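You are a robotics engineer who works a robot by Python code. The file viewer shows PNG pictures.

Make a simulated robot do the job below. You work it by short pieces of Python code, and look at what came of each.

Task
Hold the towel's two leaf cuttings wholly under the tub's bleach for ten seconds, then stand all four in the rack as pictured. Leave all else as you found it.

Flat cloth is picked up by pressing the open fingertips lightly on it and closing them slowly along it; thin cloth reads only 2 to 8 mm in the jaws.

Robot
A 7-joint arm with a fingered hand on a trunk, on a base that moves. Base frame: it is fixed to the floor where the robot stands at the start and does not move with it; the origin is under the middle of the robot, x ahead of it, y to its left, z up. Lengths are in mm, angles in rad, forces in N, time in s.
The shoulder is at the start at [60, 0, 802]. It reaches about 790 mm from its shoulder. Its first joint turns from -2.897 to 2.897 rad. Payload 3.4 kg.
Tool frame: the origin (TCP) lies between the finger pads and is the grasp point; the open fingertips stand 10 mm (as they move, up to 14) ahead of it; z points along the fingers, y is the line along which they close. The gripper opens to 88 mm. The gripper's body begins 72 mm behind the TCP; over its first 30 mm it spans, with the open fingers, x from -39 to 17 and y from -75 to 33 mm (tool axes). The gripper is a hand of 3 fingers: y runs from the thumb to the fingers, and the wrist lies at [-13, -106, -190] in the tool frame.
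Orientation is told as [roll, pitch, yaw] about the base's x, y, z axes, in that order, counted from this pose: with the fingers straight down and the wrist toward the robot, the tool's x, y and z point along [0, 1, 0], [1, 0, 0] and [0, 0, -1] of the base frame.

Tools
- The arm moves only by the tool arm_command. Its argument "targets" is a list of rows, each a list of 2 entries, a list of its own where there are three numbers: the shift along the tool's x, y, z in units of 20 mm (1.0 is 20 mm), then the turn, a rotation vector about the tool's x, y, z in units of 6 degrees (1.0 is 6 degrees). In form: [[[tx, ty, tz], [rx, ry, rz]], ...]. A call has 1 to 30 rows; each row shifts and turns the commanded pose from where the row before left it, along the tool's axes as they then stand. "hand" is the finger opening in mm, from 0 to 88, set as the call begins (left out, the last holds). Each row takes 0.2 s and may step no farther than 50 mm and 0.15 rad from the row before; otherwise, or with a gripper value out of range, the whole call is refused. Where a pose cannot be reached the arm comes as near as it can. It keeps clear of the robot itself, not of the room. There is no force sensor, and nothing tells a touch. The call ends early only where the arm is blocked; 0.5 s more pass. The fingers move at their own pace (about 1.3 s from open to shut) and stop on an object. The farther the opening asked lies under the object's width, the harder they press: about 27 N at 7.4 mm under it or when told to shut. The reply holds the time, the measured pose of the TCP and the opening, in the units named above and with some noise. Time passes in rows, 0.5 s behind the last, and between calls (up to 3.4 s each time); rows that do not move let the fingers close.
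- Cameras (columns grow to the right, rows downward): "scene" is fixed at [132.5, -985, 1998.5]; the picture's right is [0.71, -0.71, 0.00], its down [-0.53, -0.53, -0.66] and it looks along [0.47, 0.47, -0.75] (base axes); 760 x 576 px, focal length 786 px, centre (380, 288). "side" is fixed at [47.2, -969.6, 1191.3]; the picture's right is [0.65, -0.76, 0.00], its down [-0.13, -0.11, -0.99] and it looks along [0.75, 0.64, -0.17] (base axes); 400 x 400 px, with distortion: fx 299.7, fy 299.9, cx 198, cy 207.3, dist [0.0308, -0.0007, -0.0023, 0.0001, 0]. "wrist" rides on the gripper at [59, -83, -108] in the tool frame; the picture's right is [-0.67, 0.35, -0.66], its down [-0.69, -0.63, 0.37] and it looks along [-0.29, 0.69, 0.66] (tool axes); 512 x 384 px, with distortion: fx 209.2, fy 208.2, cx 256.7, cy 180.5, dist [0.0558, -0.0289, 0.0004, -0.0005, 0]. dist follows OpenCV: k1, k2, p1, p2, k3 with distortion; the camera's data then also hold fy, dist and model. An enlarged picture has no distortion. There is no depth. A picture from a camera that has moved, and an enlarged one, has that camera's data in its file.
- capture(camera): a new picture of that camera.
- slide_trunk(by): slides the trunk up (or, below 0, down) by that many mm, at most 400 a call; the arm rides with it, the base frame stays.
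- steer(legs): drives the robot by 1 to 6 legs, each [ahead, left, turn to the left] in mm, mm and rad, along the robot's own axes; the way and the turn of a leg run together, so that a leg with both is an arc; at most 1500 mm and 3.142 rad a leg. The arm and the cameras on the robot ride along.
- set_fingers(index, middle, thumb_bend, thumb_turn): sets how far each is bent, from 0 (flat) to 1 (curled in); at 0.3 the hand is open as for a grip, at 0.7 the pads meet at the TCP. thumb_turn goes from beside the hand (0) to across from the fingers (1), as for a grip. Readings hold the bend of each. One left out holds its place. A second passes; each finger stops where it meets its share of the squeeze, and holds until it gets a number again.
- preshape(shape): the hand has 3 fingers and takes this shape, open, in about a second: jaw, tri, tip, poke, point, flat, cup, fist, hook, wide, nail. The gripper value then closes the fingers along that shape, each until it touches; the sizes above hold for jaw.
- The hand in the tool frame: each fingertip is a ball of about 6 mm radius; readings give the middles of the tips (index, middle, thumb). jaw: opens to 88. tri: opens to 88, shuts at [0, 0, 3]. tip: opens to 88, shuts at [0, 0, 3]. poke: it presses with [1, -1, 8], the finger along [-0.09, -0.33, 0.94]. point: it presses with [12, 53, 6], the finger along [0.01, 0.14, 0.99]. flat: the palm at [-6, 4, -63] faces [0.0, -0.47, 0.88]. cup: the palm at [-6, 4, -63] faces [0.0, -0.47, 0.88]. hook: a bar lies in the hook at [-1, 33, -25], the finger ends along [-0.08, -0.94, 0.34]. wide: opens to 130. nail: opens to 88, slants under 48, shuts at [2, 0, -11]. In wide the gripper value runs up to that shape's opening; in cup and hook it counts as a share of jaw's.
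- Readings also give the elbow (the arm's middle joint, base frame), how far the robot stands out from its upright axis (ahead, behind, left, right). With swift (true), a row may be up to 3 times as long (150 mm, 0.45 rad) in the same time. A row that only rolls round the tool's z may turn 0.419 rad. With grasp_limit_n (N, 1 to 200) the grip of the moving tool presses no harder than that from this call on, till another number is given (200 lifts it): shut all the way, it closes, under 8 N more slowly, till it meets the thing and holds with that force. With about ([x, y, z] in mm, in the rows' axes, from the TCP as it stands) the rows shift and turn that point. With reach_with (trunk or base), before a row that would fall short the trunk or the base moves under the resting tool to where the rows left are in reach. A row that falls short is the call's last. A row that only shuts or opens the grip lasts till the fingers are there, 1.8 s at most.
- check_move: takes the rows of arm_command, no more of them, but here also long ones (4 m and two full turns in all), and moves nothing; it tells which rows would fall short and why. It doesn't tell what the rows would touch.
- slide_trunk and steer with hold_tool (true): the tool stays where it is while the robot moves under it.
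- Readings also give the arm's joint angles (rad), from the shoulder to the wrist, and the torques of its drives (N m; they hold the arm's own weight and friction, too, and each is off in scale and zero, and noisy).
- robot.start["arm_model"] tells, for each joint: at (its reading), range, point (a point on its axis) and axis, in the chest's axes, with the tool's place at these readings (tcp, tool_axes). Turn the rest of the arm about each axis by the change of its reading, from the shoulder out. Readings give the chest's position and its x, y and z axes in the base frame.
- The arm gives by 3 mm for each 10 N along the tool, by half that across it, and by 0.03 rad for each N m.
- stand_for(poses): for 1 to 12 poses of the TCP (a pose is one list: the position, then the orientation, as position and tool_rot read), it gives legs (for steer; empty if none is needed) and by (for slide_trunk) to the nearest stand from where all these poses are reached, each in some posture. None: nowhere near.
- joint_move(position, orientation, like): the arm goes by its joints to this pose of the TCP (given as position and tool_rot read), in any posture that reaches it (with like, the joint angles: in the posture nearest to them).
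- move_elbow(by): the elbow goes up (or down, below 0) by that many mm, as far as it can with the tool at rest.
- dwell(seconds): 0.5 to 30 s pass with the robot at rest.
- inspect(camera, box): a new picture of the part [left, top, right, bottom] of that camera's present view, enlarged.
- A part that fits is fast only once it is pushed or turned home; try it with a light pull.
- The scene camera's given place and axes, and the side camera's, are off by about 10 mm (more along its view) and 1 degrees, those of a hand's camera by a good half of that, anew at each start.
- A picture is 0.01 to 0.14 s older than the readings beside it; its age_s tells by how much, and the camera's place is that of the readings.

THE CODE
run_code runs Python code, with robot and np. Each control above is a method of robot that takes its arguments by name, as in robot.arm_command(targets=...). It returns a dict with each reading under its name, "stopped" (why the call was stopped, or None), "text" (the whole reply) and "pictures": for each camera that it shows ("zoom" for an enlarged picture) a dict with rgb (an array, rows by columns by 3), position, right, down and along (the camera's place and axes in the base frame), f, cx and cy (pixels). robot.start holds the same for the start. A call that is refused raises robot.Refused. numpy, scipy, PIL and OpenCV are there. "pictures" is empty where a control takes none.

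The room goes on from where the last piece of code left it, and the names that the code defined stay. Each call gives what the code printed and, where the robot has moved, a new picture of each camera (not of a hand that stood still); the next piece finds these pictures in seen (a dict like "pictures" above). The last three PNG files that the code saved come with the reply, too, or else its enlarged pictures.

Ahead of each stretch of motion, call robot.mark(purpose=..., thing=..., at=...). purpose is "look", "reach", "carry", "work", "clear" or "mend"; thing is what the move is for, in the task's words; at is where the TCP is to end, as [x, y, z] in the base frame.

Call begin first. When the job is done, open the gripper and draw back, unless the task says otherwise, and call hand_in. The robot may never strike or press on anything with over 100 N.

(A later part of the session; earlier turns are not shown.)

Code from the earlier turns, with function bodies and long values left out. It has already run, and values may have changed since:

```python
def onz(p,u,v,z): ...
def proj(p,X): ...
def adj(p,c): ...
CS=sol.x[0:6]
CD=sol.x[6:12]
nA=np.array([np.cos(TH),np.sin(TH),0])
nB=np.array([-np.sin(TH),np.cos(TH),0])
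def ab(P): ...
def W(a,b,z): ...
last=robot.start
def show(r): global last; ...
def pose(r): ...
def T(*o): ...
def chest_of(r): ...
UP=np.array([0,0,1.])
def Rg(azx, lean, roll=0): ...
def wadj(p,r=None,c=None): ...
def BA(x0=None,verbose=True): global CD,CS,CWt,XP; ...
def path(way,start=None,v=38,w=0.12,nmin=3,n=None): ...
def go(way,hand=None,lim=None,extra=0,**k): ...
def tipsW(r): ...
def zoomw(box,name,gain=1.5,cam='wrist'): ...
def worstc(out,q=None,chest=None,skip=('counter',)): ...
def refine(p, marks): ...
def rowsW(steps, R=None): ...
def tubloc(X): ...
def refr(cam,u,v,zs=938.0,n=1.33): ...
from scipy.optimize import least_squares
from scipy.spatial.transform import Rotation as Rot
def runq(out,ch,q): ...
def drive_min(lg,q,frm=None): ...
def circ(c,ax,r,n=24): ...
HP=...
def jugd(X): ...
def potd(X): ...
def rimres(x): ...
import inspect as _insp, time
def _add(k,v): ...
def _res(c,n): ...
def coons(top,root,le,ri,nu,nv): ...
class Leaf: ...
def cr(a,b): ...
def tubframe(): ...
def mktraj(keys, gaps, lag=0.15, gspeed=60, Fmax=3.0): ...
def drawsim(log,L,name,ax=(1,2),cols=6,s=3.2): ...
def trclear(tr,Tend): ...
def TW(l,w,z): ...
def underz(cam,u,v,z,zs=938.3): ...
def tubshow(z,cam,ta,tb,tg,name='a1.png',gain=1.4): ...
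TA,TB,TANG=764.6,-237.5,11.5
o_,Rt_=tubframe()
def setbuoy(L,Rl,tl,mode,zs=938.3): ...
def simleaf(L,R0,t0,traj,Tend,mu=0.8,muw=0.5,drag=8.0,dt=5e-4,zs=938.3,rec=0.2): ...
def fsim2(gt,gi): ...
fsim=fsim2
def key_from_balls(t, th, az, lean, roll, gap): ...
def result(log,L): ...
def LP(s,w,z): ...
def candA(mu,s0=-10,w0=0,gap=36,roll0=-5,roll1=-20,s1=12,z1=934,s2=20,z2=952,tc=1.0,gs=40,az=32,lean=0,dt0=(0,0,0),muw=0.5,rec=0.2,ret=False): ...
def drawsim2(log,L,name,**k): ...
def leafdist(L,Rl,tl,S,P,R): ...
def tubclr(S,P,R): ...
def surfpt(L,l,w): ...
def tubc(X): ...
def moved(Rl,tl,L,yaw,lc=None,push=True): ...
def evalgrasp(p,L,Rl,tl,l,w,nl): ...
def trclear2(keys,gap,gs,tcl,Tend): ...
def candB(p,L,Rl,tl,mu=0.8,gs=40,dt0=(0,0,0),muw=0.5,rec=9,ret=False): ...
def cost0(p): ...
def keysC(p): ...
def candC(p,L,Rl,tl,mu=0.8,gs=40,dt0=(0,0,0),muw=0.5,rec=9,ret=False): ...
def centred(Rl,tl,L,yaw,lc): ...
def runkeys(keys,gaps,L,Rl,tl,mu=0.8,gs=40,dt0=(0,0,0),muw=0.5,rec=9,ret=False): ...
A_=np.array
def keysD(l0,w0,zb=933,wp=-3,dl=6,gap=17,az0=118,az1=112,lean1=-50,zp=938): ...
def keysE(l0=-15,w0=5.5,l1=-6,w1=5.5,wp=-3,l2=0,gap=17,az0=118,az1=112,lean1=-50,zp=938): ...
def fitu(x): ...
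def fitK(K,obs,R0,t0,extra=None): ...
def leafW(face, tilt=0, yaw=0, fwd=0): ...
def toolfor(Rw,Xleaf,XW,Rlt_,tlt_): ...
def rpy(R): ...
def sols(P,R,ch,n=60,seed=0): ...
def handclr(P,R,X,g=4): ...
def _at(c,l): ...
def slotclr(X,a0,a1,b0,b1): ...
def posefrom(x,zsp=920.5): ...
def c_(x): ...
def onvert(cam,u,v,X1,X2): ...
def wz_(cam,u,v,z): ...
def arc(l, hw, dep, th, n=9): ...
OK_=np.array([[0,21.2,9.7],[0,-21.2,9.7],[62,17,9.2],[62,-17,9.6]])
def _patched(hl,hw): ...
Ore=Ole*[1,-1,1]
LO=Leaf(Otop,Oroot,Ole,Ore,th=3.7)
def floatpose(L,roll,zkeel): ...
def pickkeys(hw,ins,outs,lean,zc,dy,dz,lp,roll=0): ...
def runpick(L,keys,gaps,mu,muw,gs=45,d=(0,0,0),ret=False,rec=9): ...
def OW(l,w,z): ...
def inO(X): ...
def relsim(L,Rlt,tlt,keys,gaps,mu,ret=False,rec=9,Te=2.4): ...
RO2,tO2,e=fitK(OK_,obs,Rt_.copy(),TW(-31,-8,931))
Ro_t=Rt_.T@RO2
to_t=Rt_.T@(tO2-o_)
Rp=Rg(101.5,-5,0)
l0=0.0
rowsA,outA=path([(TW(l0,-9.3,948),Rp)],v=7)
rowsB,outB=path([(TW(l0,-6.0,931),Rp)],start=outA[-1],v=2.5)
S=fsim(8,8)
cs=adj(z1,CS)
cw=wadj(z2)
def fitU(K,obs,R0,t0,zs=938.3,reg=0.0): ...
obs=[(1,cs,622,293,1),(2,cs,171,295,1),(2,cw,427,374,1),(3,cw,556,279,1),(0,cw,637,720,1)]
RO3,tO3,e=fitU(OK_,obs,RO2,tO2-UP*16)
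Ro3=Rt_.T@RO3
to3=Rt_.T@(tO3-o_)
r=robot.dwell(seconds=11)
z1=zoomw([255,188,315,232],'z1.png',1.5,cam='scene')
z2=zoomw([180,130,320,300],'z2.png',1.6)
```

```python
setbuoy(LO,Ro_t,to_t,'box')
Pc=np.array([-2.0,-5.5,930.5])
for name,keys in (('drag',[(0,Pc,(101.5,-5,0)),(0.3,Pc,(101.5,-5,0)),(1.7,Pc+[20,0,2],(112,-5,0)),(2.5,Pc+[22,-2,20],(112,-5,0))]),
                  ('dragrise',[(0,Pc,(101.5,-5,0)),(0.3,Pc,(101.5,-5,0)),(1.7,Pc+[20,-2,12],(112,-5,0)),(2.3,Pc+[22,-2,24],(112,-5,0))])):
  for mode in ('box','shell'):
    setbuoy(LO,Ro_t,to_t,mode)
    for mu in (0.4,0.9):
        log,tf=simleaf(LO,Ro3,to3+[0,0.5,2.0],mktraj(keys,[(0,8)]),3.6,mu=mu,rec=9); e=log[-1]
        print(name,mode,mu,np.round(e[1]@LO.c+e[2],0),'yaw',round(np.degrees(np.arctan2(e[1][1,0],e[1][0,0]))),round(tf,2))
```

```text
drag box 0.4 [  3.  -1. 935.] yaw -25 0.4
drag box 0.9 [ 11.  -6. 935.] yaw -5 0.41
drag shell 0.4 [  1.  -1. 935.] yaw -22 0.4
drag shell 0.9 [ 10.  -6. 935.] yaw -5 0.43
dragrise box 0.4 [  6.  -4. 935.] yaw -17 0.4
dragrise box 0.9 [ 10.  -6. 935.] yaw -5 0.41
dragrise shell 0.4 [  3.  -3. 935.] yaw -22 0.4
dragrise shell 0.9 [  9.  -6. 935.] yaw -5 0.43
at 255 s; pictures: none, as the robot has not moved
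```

```python
P,R=pose(last); Pc=tubloc(P)[0]
rowsA,outA=path([(TW(*(Pc+[23,-2,11])),Rg(112,-3,0))],n=8)
rowsB,outB=path([(TW(*(Pc+[23,0,26])),Rg(110,0,0))],start=outA[-1],n=3)
S=fsim(8,8); print(min((tubc(tubloc(p+S[:,:3]@R_.T))-S[:,3]).min() for p,R_ in outA+outB))
robot.mark(purpose='work',thing='draw the oblong cutting to the middle of the tub and let it rise',at=[float(x) for x in outB[-1][0]])
r=robot.arm_command(targets=rowsA+rowsB); show(r); print(np.round(tubloc(tipsW(r)),1).tolist())
z1=zoomw([248,184,315,232],'z1.png',1.5,cam='scene'); z2=zoomw([180,140,320,310],'z2.png',1.6); z3=zoomw([115,205,150,235],'z3.png',1.6,cam='side')
```

```text
3.2521000336772445
{'t': 258.0, 'stopped': None, 'position': [796.9, 28.7, 955.1], 'tool_rot': [-0.001, 0.005, 0.657], 'finger_gap': 8.2, 'joint angles': [1.717, -0.81, 1.574, 2.19, 1.607, 0.904, -1.37], 'robot x, y, heading': [369.2, -177.5, 0.281], 'stands out': [508.0, 262.0, 264.0, 261.0], 'trunk travel left (down, up)': [-545.0, 45.0]} ab [ 767.9 -214.9  955.1] elbow [ 424.5 -106.5 1251.9]
[[23.9, -17.0, 951.5], [14.3, -6.3, 995.4], [20.7, 2.2, 951.6]]
at 258 s; pictures: scene, wrist, side, z1.png, z2.png, z3.png
```

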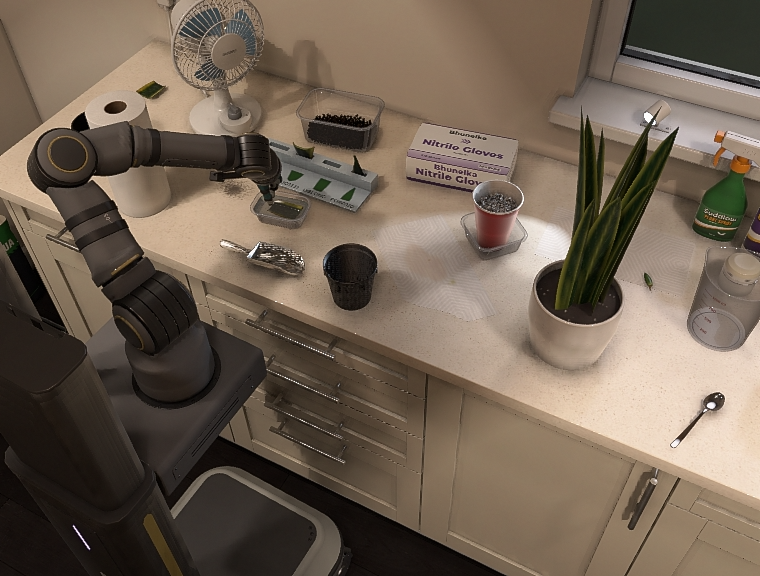

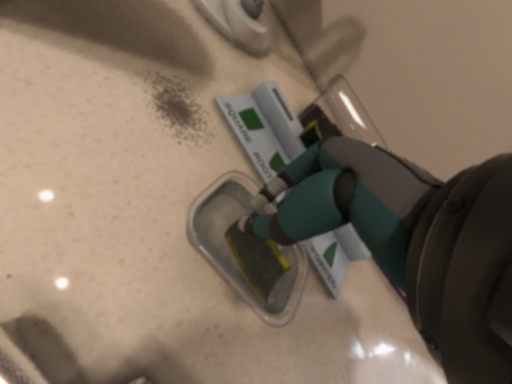

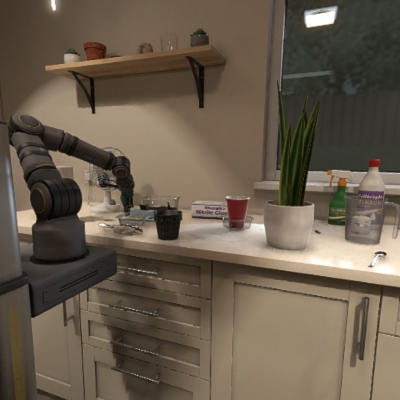

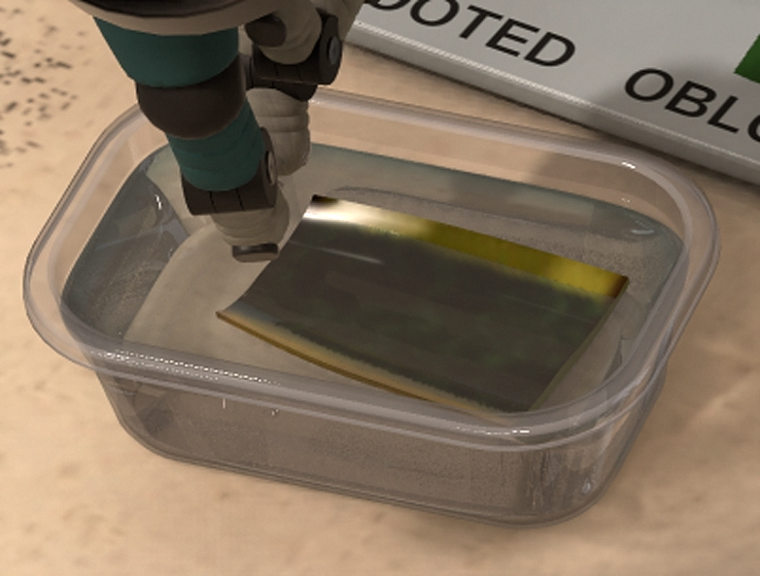

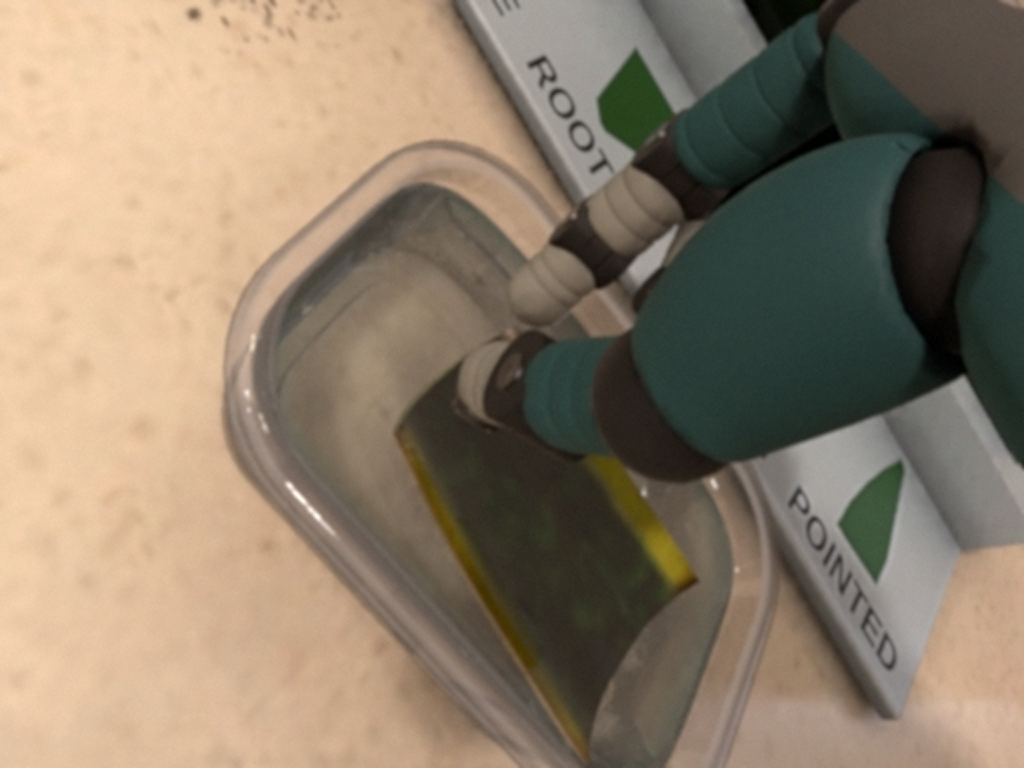

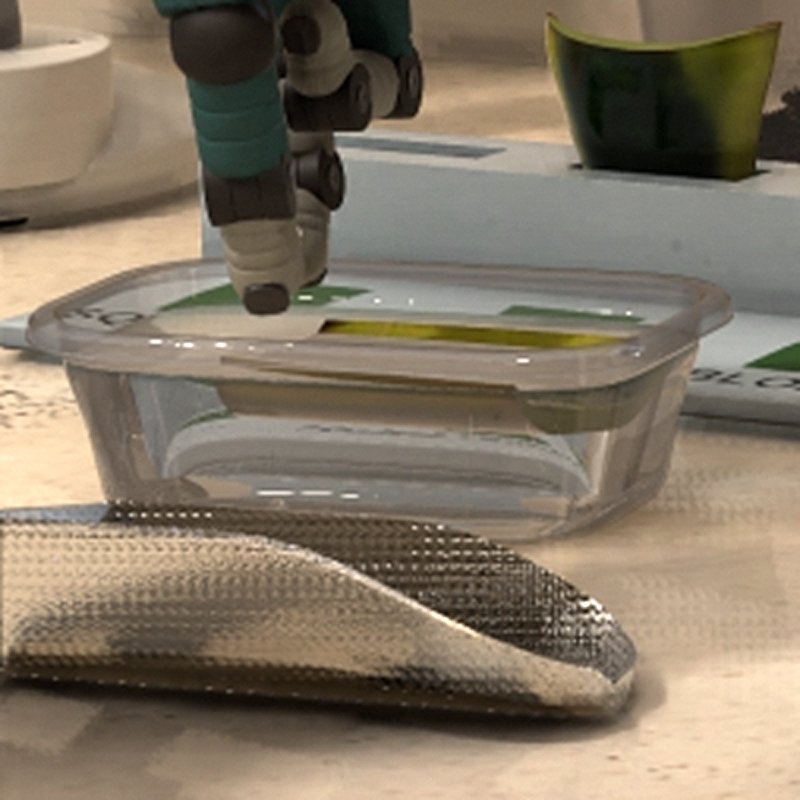

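```python
cs=adj(z1,CS); cw=wadj(z2)
obs=[(1,cs,628,278,1),(1,cw,698,579,1),(2,cs,216,314,1),(2,cw,395,431,1),(3,cs,314,195,1),(0,cw,591,772,.3)]
RO4,tO4,e=fitK(OK_,obs,RO2,tO2); print(e)
Ro4=Rt_.T@RO4; to4=Rt_.T@(tO4-o_); print(np.round(Ro4,2).tolist(),np.round(OK_@Ro4.T+to4,1).tolist(),'centre',np.round(Ro4@LO.c+to4,1))
tubshow(z1,cs,TA,TB,TANG)
```

```text
[-0.   0.4  0.4 -0.1 -0.2  0.3  0.4 -0.1 -0.2  0.1 -0.1 -0.5]
[[0.99, 0.16, -0.0], [-0.16, 0.99, 0.01], [0.0, -0.01, 1.0]] [[-36.3, 28.3, 940.1], [-43.0, -13.6, 940.4], [24.3, 14.3, 939.8], [18.9, -19.3, 940.5]] centre [-10.    2.5 934.5]
at 258 s; pictures: a1.png
```

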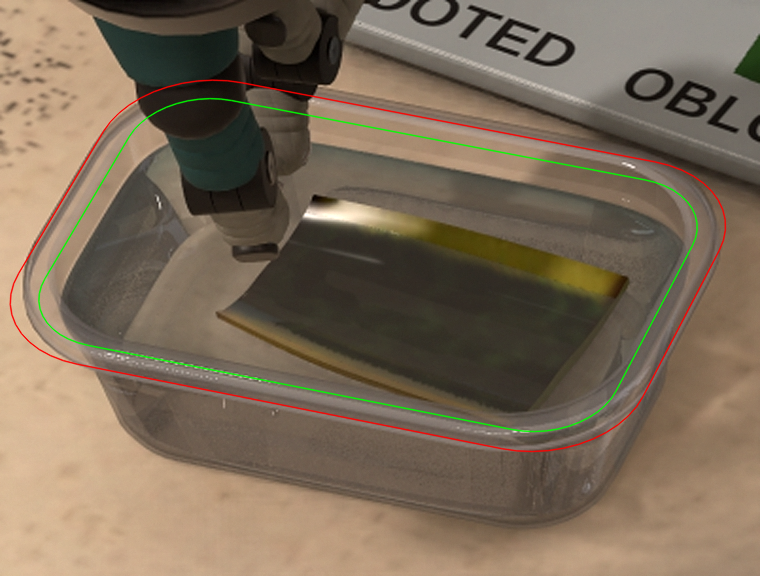

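```python
def hpclr(P,R):
    H=P+HP@R.T; return round(tubc(H).min(),1),round(H[:,2].min())
for l_ in (-24,-20,-16):
    for z_ in (934,938):
        print(l_,z_,[(ln,round((tubc(np.array([l_,3,z_])+fsim(11,11)[:,:3]@(Rt_.T@Rg(98,ln,0)).T)-fsim(11,11)[:,3]).min(),1),hpclr(np.array([l_,3,z_]),Rt_.T@Rg(98,ln,0))[0]) for ln in (30,35,40,45)])
# insertion clearances for a lean to the left
ROO=np.array([W(921+3*(b<-196),b,z) for z in (950,962,975) for b in np.linspace(-171,-222,8)]+[W(914,-196,970)])
for ln in (-35,-45,-55):
    Rr=Rg(90,ln,0); P=W(927,-261,919.6+62-19)
    print(ln,handclr(P,Rr,ROO),handclr(P,Rr,ROO,30),'cam',np.round(ab(P+Rr@[59,-83,-108])),'wrist',np.round(ab(P+Rr@[-13,-106,-190])),[round(m,2) for m,q in sols(P,Rr,chest_of(last),n=8)[:1]])
```

```text
-24 934 [(30, np.float64(1.3), np.float64(32.0)), (35, np.float64(0.6), np.float64(31.6)), (40, np.float64(-1.7), np.float64(31.5)), (45, np.float64(-3.9), np.float64(32.0))]
-24 938 [(30, np.float64(2.7), np.float64(34.2)), (35, np.float64(2.3), np.float64(33.2)), (40, np.float64(1.3), np.float64(32.7)), (45, np.float64(-1.1), np.float64(32.5))]
-20 934 [(30, np.float64(1.3), np.float64(29.6)), (35, np.float64(0.9), np.float64(28.9)), (40, np.float64(0.5), np.float64(28.7)), (45, np.float64(-0.1), np.float64(29.0))]
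-20 938 [(30, np.float64(2.7), np.float64(32.0)), (35, np.float64(2.3), np.float64(30.7)), (40, np.float64(1.9), np.float64(29.9)), (45, np.float64(1.6), np.float64(29.6))]
-16 934 [(30, np.float64(1.3), np.float64(27.5)), (35, np.float64(0.9), np.float64(26.4)), (40, np.float64(0.5), np.float64(26.0)), (45, np.float64(-0.1), np.float64(26.2))]
-16 938 [(30, np.float64(2.7), np.float64(30.0)), (35, np.float64(2.3), np.float64(28.5)), (40, np.float64(1.9), np.float64(27.3)), (45, np.float64(1.6), np.float64(26.8))]
-35 (np.float64(24.1), np.float64(45.7)) (np.float64(26.3), np.float64(45.7)) cam [ 844. -151. 1017.] wrist [ 821. -163. 1126.] [np.float64(1.17)]
-45 (np.float64(20.1), np.float64(39.9)) (np.float64(20.1), np.float64(39.9)) cam [ 844. -143.  997.] wrist [ 821. -136. 1106.] [np.float64(1.21)]
-55 (np.float64(13.5), np.float64(34.5)) (np.float64(13.5), np.float64(34.5)) cam [ 844. -139.  976.] wrist [ 821. -113. 1082.] [np.float64(1.16)]
at 258 s; pictures: none, as the robot has not moved
```

```python
def result(log,L):
    t,R,tt,C,rad,F,Rh,Ph,g=log[-1]
    mid=(C[0]+C[24])/2; pl=R.T@(mid-tt); Lt=Rh.T@(R[:,0]); n=Rh.T@R[:,2]
    held=F[:24].sum()>0.8 and F[24:47].sum()>0.5 and (R@L.c+tt)[2]>940
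    return held,np.round(pl,1),np.round(Lt,2),np.round(n,2)
def keysM(l0=-22,w0=-7.5,gap=20,roll0=-12,zb=931,wp=1,zp=936,l1=-20,lean1=38,az0=94,az1=98,g2=11,lean0=10):
    a=(az0,lean0,roll0)
    keys=[(0,A_([l0,w0,952.]),a),(1.0,A_([l0,w0+1,zb]),a),(1.2,A_([l0,w0+1,zb]),a),(2.2,A_([(l0+l1)/2,wp,zb+2]),((az0+az1)/2,lean0+8,0)),(3.0,A_([l1,wp,zp-1]),(az1,lean1,0)),(3.6,A_([l1,wp,zp+2]),(az1,lean1,0)),(4.1,A_([l1+5,wp,975.]),(az1,lean1,0))]
    return keys,[(0,gap),(1.2,g2),(3.1,-6)]
keys,gaps=keysM()
for mode in ('box','shell'):
    setbuoy(LO,Ro_t,to_t,mode)
    for mu,muw in ((0.25,0.25),(0.8,0.5)): print(mode,mu,runkeys(keys,gaps,LO,Ro4,to4,mu,muw=muw))
log=runkeys(keys,gaps,LO,Ro4,to4,0.3,muw=0.3,rec=0.35,ret=True); drawsim2(log[1:13],LO,'a1.png',ax=(0,2),cols=4); drawsim2(log[1:13],LO,'a2.png',ax=(1,2),cols=4)
```

```text
box 0.25 (True, [18.2, -8.3], -43, [0.2, -1.0, -0.2], 0.08, 0.5)
box 0.8 (False, [17.1, -8.4], -52, [0.6, -0.1, -0.8], 4.23, 0.5)
shell 0.25 (True, [20.7, -9.1], -46, [0.2, -1.0, -0.2], 0.09, 0.5)
shell 0.8 (False, [24.6, 0.7], -52, [0.6, 0.1, -0.8], 4.42, 0.5)
at 258 s; pictures: a1.png, a2.png
```

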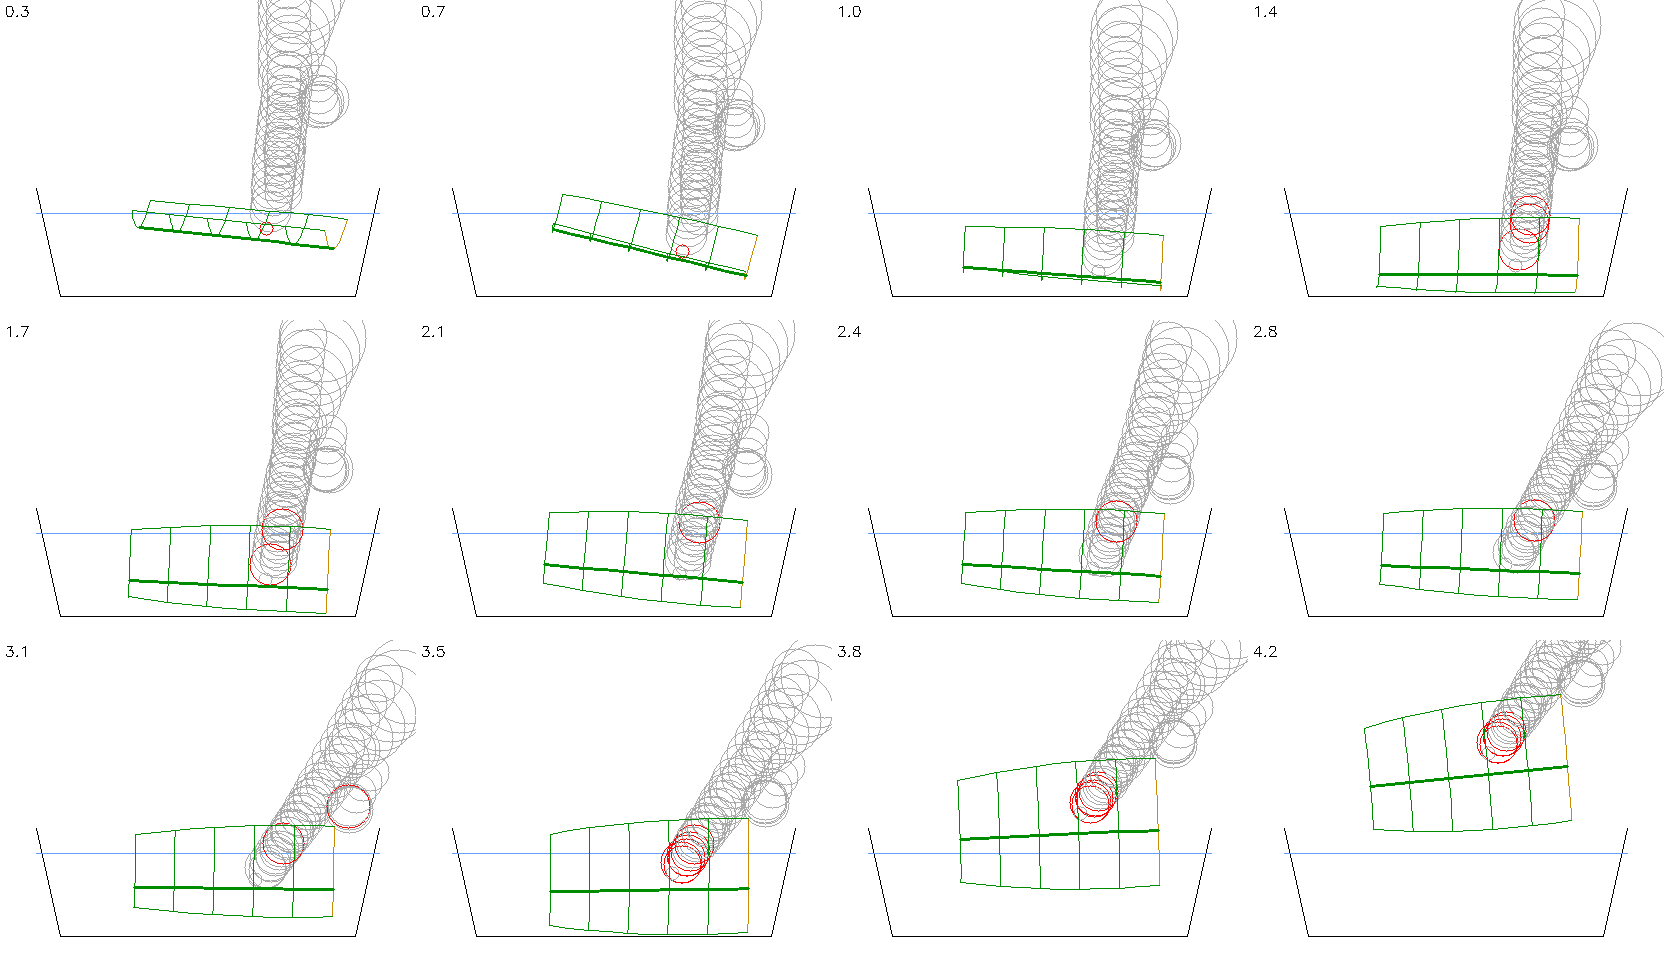

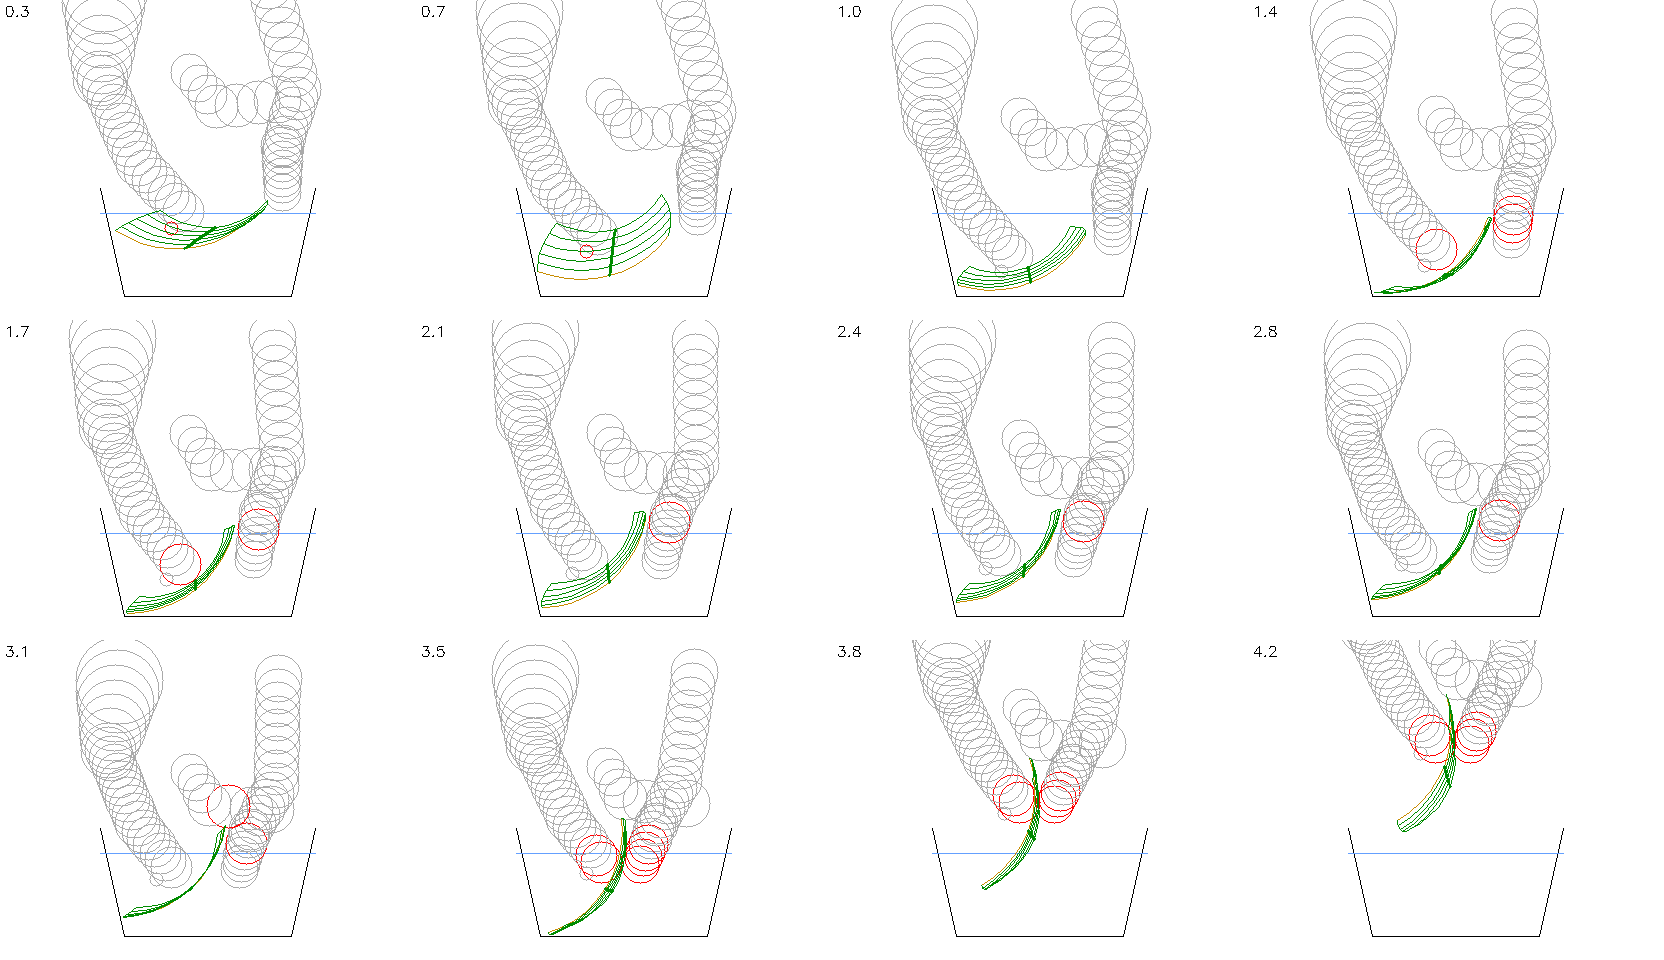

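```python
def keysM2(p):
    l0,w0,gap,roll0,zb,w1,wp,z2,g2,roll2=p; a=(94,8,roll0)
    keys=[(0,A_([l0,w0,950.]),a),(0.9,A_([l0,w1,zb]),a),(1.2,A_([l0,w1,zb]),a),(2.2,A_([l0+1,wp,z2]),(96,16,roll2))]
    return keys,[(0,gap),(1.2,g2)]
def clrkeys(keys,gaps,gs=40):
    tr=mktraj(keys,[(t,max(g,4)) for t,g in gaps],gspeed=gs); st={}; m=99
    for t in np.arange(0,keys[-1][0]+.1,0.05):
        C,rad=tr(t,st); m=min(m,(tubc(C)-rad).min())
    return m
def stage(p,L,Rl,tl,mu,muw,d=(0,0,0),kf=None):
    keys,gaps=(kf or keysM2)(p)
    log,tf=simleaf(L,Rl,tl+np.array(d),mktraj(keys,gaps,gspeed=40),keys[-1][0]+0.2,mu=mu,muw=muw,rec=9)
    t,R,tt,C,rad,F,Rh,Ph,g=log[-1]
    tl_=(C[[0,24]]-tt)@R
    return round(np.degrees(np.arctan2(R[1,2],R[2,2]))),np.round(tl_,0).tolist(),round(tf,2)
setbuoy(LO,Ro_t,to_t,'box')
t0_=time.time()
for p in ([-22,-5.5,24,-6,932,-5,0,933,12,0],[-22,-5,25,-3,934,-4,-1,934,13,3],[-18,-5.5,24,-6,932,-4,-1,932,15,6],[-22,-5,24,-6,933,-3,-1,935,15,8]):
    print(p,round(clrkeys(*keysM2(p)),1))
    for mu,muw in ((0.25,0.25),(0.9,0.5)): print('    ',mu,stage(p,LO,Ro4,to4,mu,muw))
print(time.time()-t0_)
```

```text
[-22, -5.5, 24, -6, 932, -5, 0, 933, 12, 0] 0.7
     0.25 (38, [[9.0, 3.0, 10.0], [10.0, -15.0, -5.0]], np.float64(0.02))
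     0.9 (39, [[19.0, 3.0, 10.0], [18.0, -16.0, -5.0]], np.float64(2.66))
[-22, -5, 25, -3, 934, -4, -1, 934, 13, 3] 1.0
     0.25 (32, [[15.0, 2.0, 10.0], [13.0, -18.0, -4.0]], np.float64(0.02))
     0.9 (26, [[19.0, 0.0, 12.0], [16.0, -21.0, -0.0]], np.float64(2.58))
[-18, -5.5, 24, -6, 932, -4, -1, 932, 15, 6] -0.2
     0.25 (31, [[16.0, 5.0, 11.0], [15.0, -16.0, -6.0]], np.float64(0.01))
     0.9 (29, [[24.0, 3.0, 11.0], [19.0, -19.0, -4.0]], np.float64(0.28))
[-22, -5, 24, -6, 933, -3, -1, 935, 15, 8] -0.8
     0.25 (25, [[13.0, 4.0, 10.0], [11.0, -19.0, -4.0]], np.float64(0.02))
     0.9 (14, [[21.0, 2.0, 17.0], [15.0, -25.0, 6.0]], np.float64(3.85))
32.0389461517334
at 258 s; pictures: none, as the robot has not moved
```

```python
def keysM3(l0=-21,w0=-6.5,gap=22,roll0=-8,zb=932,w1=-5.5,w2=-8,z2=932,g2=9,wp=-4,zp=936,l1=-19,lean1=38,roll1=-5):
    a=(94,8,roll0)
    keys=[(0,A_([l0,w0,950.]),a),(0.9,A_([l0,w1,zb]),a),(1.2,A_([l0,w1,zb]),a),(1.7,A_([l0,w2,z2]),a),(2.9,A_([l1,wp,zp-1]),(98,lean1,roll1)),(3.5,A_([l1,wp,zp+2]),(98,lean1,roll1)),(4.0,A_([l1+5,wp+3,975.]),(98,lean1,roll1))]
    return keys,[(0,gap),(1.2,g2),(3.0,-6)]
keys,gaps=keysM3()
for mode in ('box','shell'):
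    setbuoy(LO,Ro_t,to_t,mode)
    for mu,muw in ((0.25,0.25),(0.55,0.5),(0.95,0.5)): print(mode,mu,runkeys(keys,gaps,LO,Ro4,to4,mu,muw=muw))
log=runkeys(keys,gaps,LO,Ro4,to4,0.95,muw=0.5,rec=0.33,ret=True); drawsim2(log[1:13],LO,'a2.png',ax=(1,2),cols=4)
```

```text
box 0.25 (True, [13.9, -11.1], -42, [0.3, -0.9, -0.3], 0.12, 1.2)
box 0.55 (True, [20.9, -13.4], -49, [0.3, -0.9, -0.4], 0.19, 1.2)
box 0.95 (True, [21.2, -13.5], -51, [0.3, -0.8, -0.4], 0.68, 1.2)
shell 0.25 (True, [17.3, -11.6], -44, [0.3, -0.9, -0.3], 0.13, 1.2)
shell 0.55 (True, [20.4, -14.2], -49, [0.3, -0.9, -0.4], 0.19, 1.2)
shell 0.95 (True, [20.0, -13.2], -51, [0.3, -0.9, -0.4], 0.41, 1.2)
at 258 s; pictures: a2.png
```

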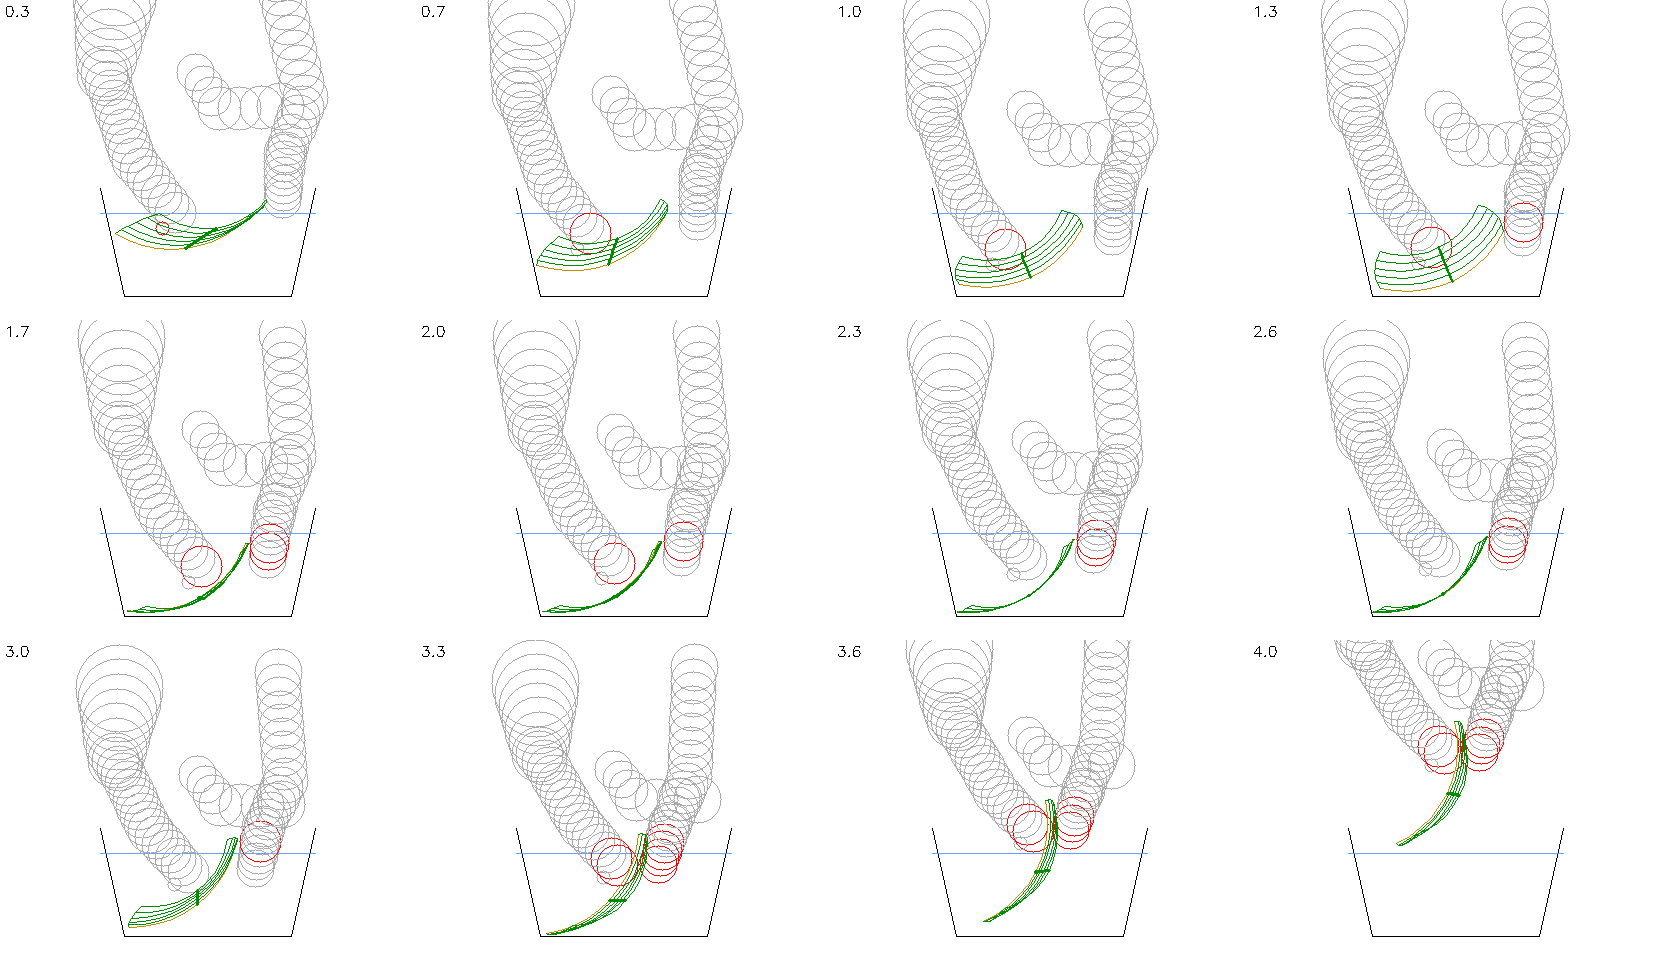

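```python
def keysM4(l0=-20,w0=-6.5,gap=22,roll0=-8,zb=932,w1=-5.5,w2=-7,z2=931,g2=10,wp=0,zp=932.5,l1=-16,lean1=38,roll1=0):
    a=(94,8,roll0)
    keys=[(0,A_([l0,w0,950.]),a),(0.9,A_([l0,w1,zb]),a),(1.2,A_([l0,w1,zb]),a),(1.7,A_([l0,w2,z2]),a),(2.9,A_([l1,wp,zp]),(98,lean1,roll1)),(3.6,A_([l1,wp,zp]),(98,lean1,roll1)),(4.2,A_([l1+5,wp+3,975.]),(98,lean1,roll1))]
    return keys,[(0,gap),(1.2,g2),(3.0,-6)]
keys,gaps=keysM4()
setbuoy(LO,Ro_t,to_t,'box')
for mu,muw in ((0.25,0.25),(0.4,0.4),(0.55,0.5),(0.95,0.5)): print(mu,runkeys(keys,gaps,LO,Ro4,to4,mu,muw=muw))
way=[(TW(-20,-6.5,957),Rg(94,8,-8))]+[(TW(*k[1]),Rg(*k[2])) for k in keys]
rows,out=path(way,w=0.135); print(len(rows),worstc(out,skip=('counter','tub')))
print(robot.check_move(targets=rows)['text'])
```

```text
0.25 (True, [14.6, -5.0], -42, [0.1, -1.0, -0.2], 0.17, 1.2)
0.4 (True, [22.3, -8.4], -48, [0.2, -1.0, -0.2], 0.29, 1.2)
0.55 (True, [22.3, -8.6], -52, [0.2, -0.9, -0.3], 0.48, 1.2)
0.95 (True, [23.3, -7.6], -57, [0.2, -0.9, -0.3], 2.63, 1.2)
10 ((23, 'blackpot', 13), np.float64(0.1), array([ 2.3, -0.6,  1.9,  2.1,  1.7,  1.3, -1.2]))
every row is in reach
fingertips at the last pose, as now bent (base frame): [[810.0, 2.0, 974.0], [813.0, -33.0, 1003.0], [793.0, -8.0, 973.0]]
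at 258 s; pictures: scene, wrist, side
```

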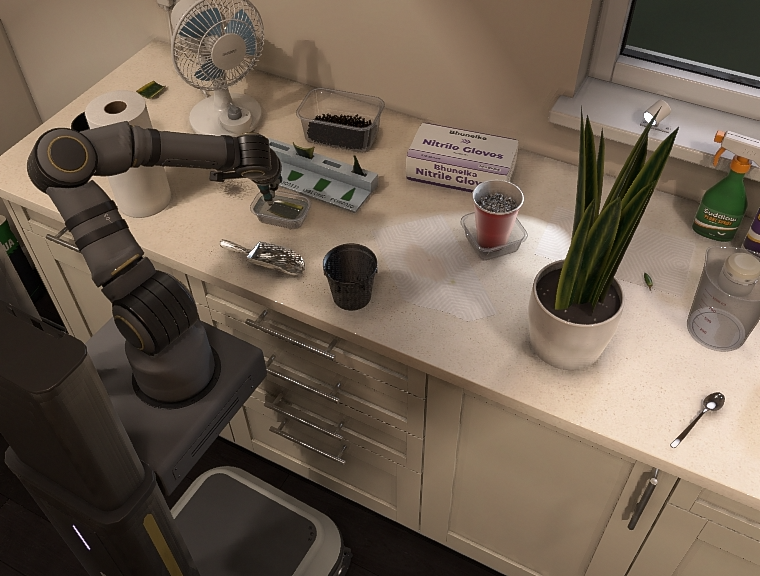

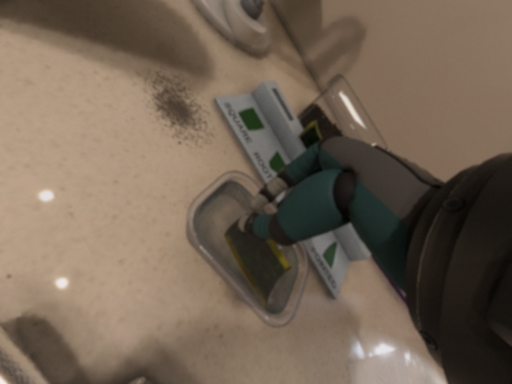

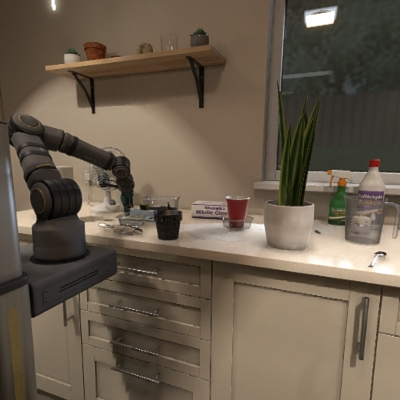

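```python
Ra=Rg(94,8,-8)
robot.mark(purpose='reach',thing='oblong cutting afloat, to take it out',at=[float(x) for x in TW(-20,-5.5,932)])
r=go([(TW(-20,-6.5,957),Ra)],hand=22,v=14); print(np.round(tubloc(tipsW(r)),1).tolist())
z1=zoomw([255,184,315,232],'z1.png',1.5,cam='scene'); z2=zoomw([170,120,310,280],'z2.png',1.6); z3=zoomw([115,205,150,235],'z3.png',1.6,cam='side')
```

```text
{'t': 259.5, 'stopped': None, 'position': [814.2, -8.8, 957.2], 'tool_rot': [0.147, -0.138, 0.375], 'finger_gap': 21.5, 'joint angles': [1.785, -0.756, 1.567, 2.314, 1.864, 0.85, -1.421], 'robot x, y, heading': [369.2, -177.5, 0.281], 'stands out': [510.0, 262.0, 264.0, 261.0], 'trunk travel left (down, up)': [-545.0, 45.0]} ab [ 773.  -255.9  957.2] elbow [ 435.4 -122.3 1262.1]
miss [-2.  -0.1  0.2] [ 0.4  0.2 -0.2] tips [[1.0, 17.0, 3.1], [-6.9, -2.7, -40.3], [-0.4, -17.1, 3.1]] [0.6, 0.93, 0.61, 1.0]
[[-20.6, -21.8, 956.6], [-31.3, 5.1, 995.3], [-17.5, 11.8, 951.8]]
at 260 s; pictures: scene, wrist, side, z1.png, z2.png, z3.png
```

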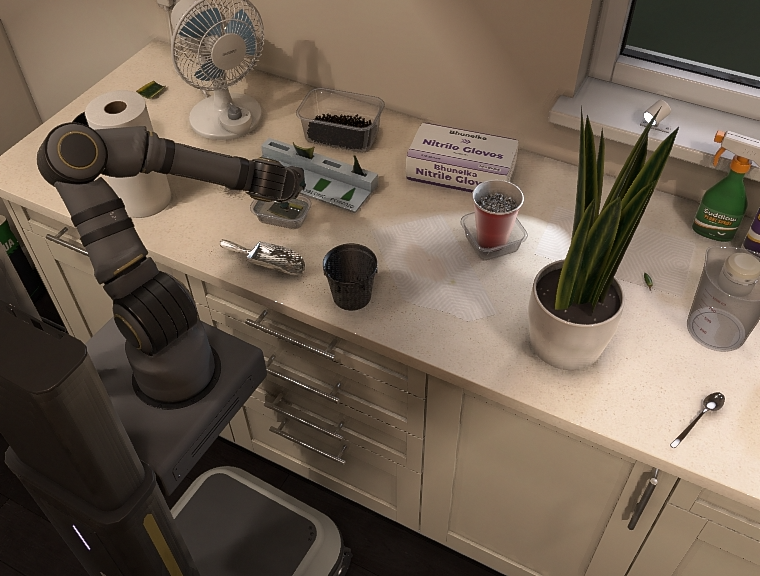

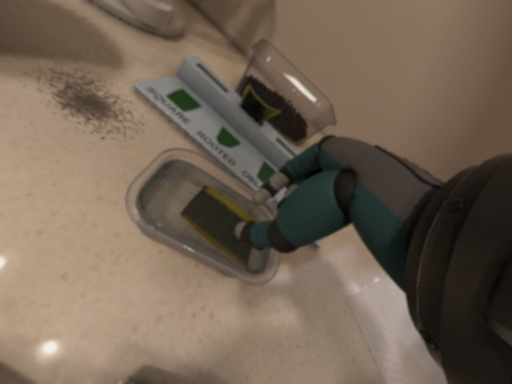

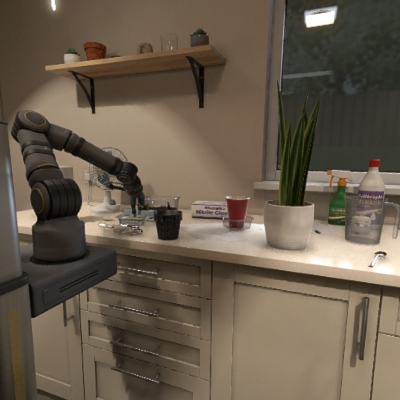

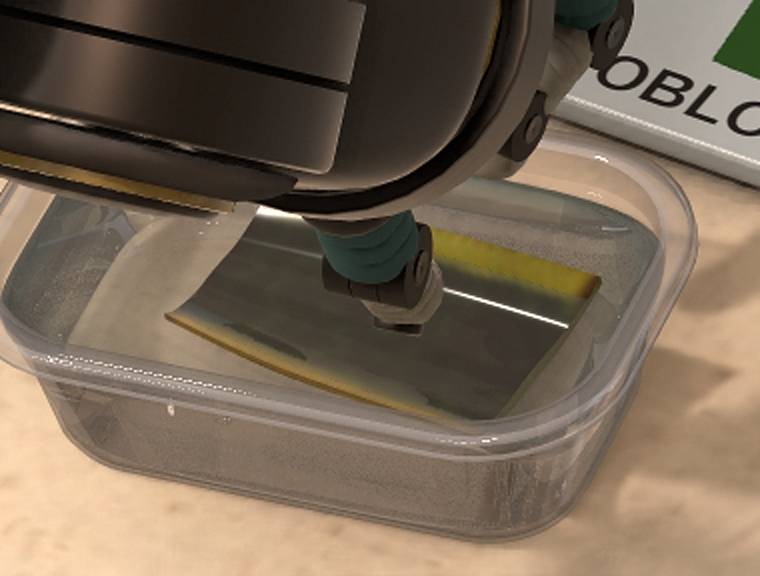

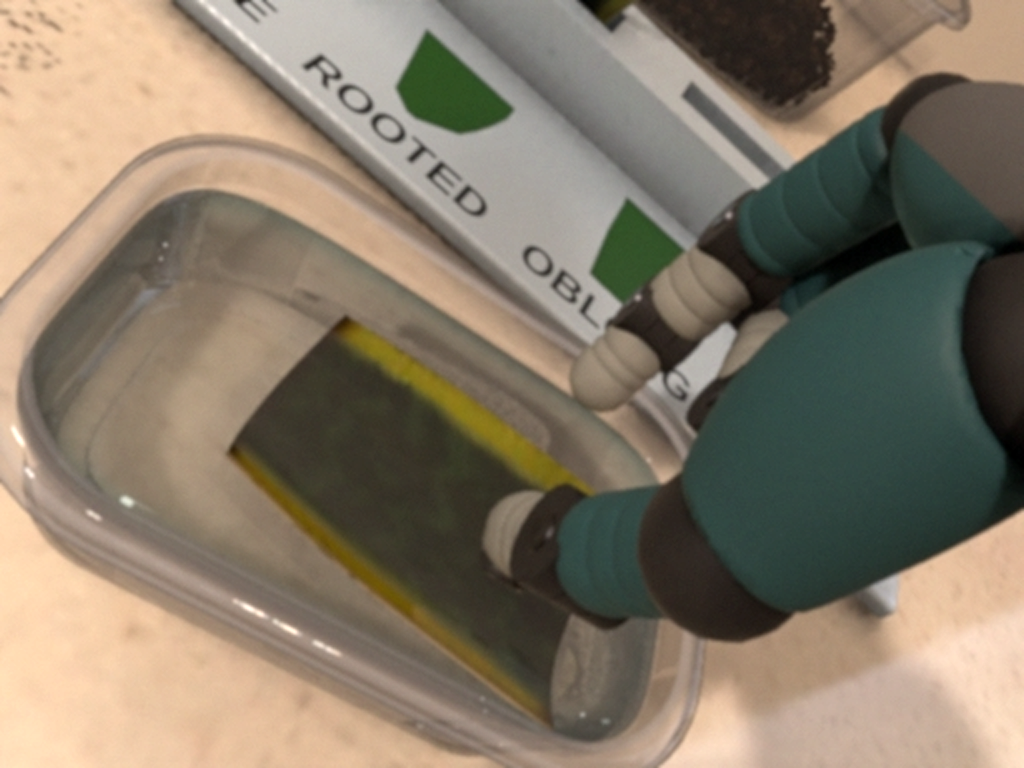

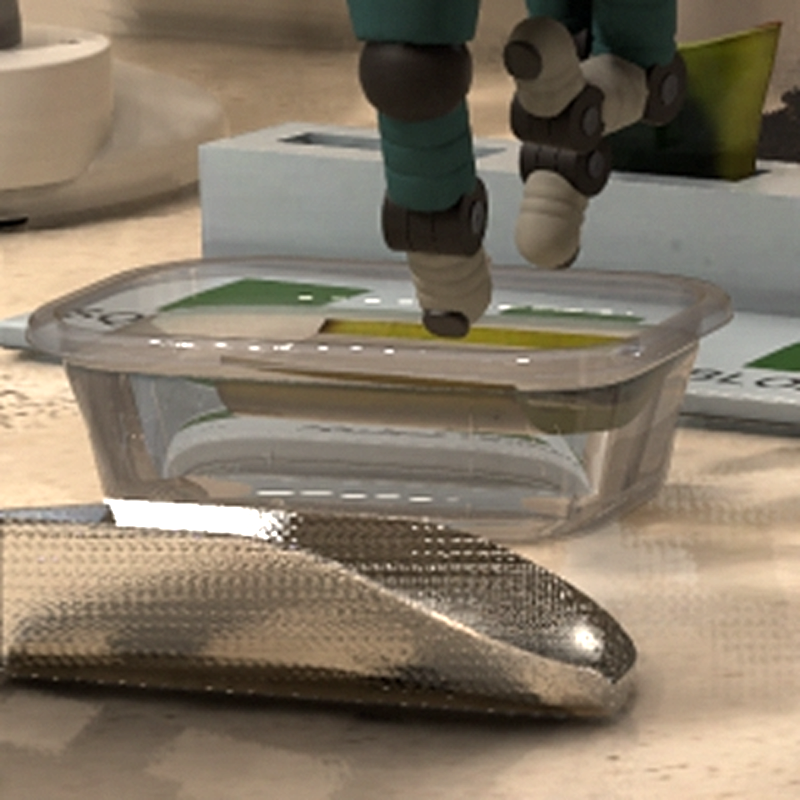

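```python
cs=adj(z1,CS); cd=adj(z3,CD); cw0=wadj(z2)
Xk=OK_@RO4.T+tO4
sh,cw=refine(z2,[(Xk[2],230,453),(Xk[3],346,316),(Xk[0],552,726),(XP['pRo1'],428,32),(XP['pRo2'],514,110)])
Xi,e=T((cw,603,377),(cd,546,237)); print('index',tubloc(W(*Xi)),e)
Xt,e=T((cs,408,296),(cw,523,532),(cd,455,297)); print('thumb',tubloc(W(*Xt)),e)
print(tubloc(underz(cs,602,278,938.0)), [np.round(proj(cs,X),0).tolist() for X in Xk])
m=(np.array(Ore)@RO4.T+tO4); print(np.round(tubloc(m),1).tolist())
```

```text
shift [-0.5 -1.1  1.3] res [-0.4 -0.1 -0.1 -0.3 -0.   0.2  0.3 -0.   0.4  0.3]
index [[-22.4 -23.1 956.9]] [0.3, 0.3]
thumb [[-18.3   9.3 951.4]] [0.6, 0.3, 0.4]
[[-42.2 -16.4 938. ]] [[474.0, 439.0], [600.0, 280.0], [163.0, 317.0], [267.0, 190.0]]
[[-43.0, -13.6, 939.9], [-28.3, -16.3, 939.9], [-12.4, -18.3, 939.9], [3.7, -19.3, 939.8], [18.9, -19.3, 939.8]]
at 260 s; pictures: none, as the robot has not moved
```

```python
wv=np.array([Rt_[:,1]@nA,Rt_[:,1]@nB,0]); lv=np.array([Rt_[:,0]@nA,Rt_[:,0]@nB,0]); zv=np.array([0,0,1.])
rows=rowsW([tuple(-1.3*wv-6*zv),tuple(-5*zv),tuple(-4*zv),tuple(0.7*wv-4*zv),tuple(0.8*wv-3.5*zv),tuple(0.5*wv-2.5*zv)])
r=robot.arm_command(targets=rows); show(r); print(np.round(tubloc(tipsW(r)),1).tolist())
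z1=zoomw([255,188,315,232],'z1.png',1.5,cam='scene'); z2=zoomw([170,130,310,290],'z2.png',1.6); z3=zoomw([115,205,150,235],'z3.png',1.6,cam='side')
```

```text
{'t': 261.1, 'stopped': None, 'position': [815.5, -7.3, 932.7], 'tool_rot': [0.147, -0.138, 0.375], 'finger_gap': 21.7, 'joint angles': [1.847, -0.784, 1.667, 2.33, 1.977, 0.852, -1.51], 'robot x, y, heading': [369.2, -177.5, 0.281], 'stands out': [510.0, 262.0, 264.0, 261.0], 'trunk travel left (down, up)': [-545.0, 45.0]} ab [ 774.7 -254.9  932.7] elbow [ 445.8 -122.1 1253.5]
[[-20.8, -23.3, 932.5], [-30.6, 3.2, 970.8], [-16.8, 9.9, 927.3]]
at 262 s; pictures: scene, wrist, side, z1.png, z2.png, z3.png
```

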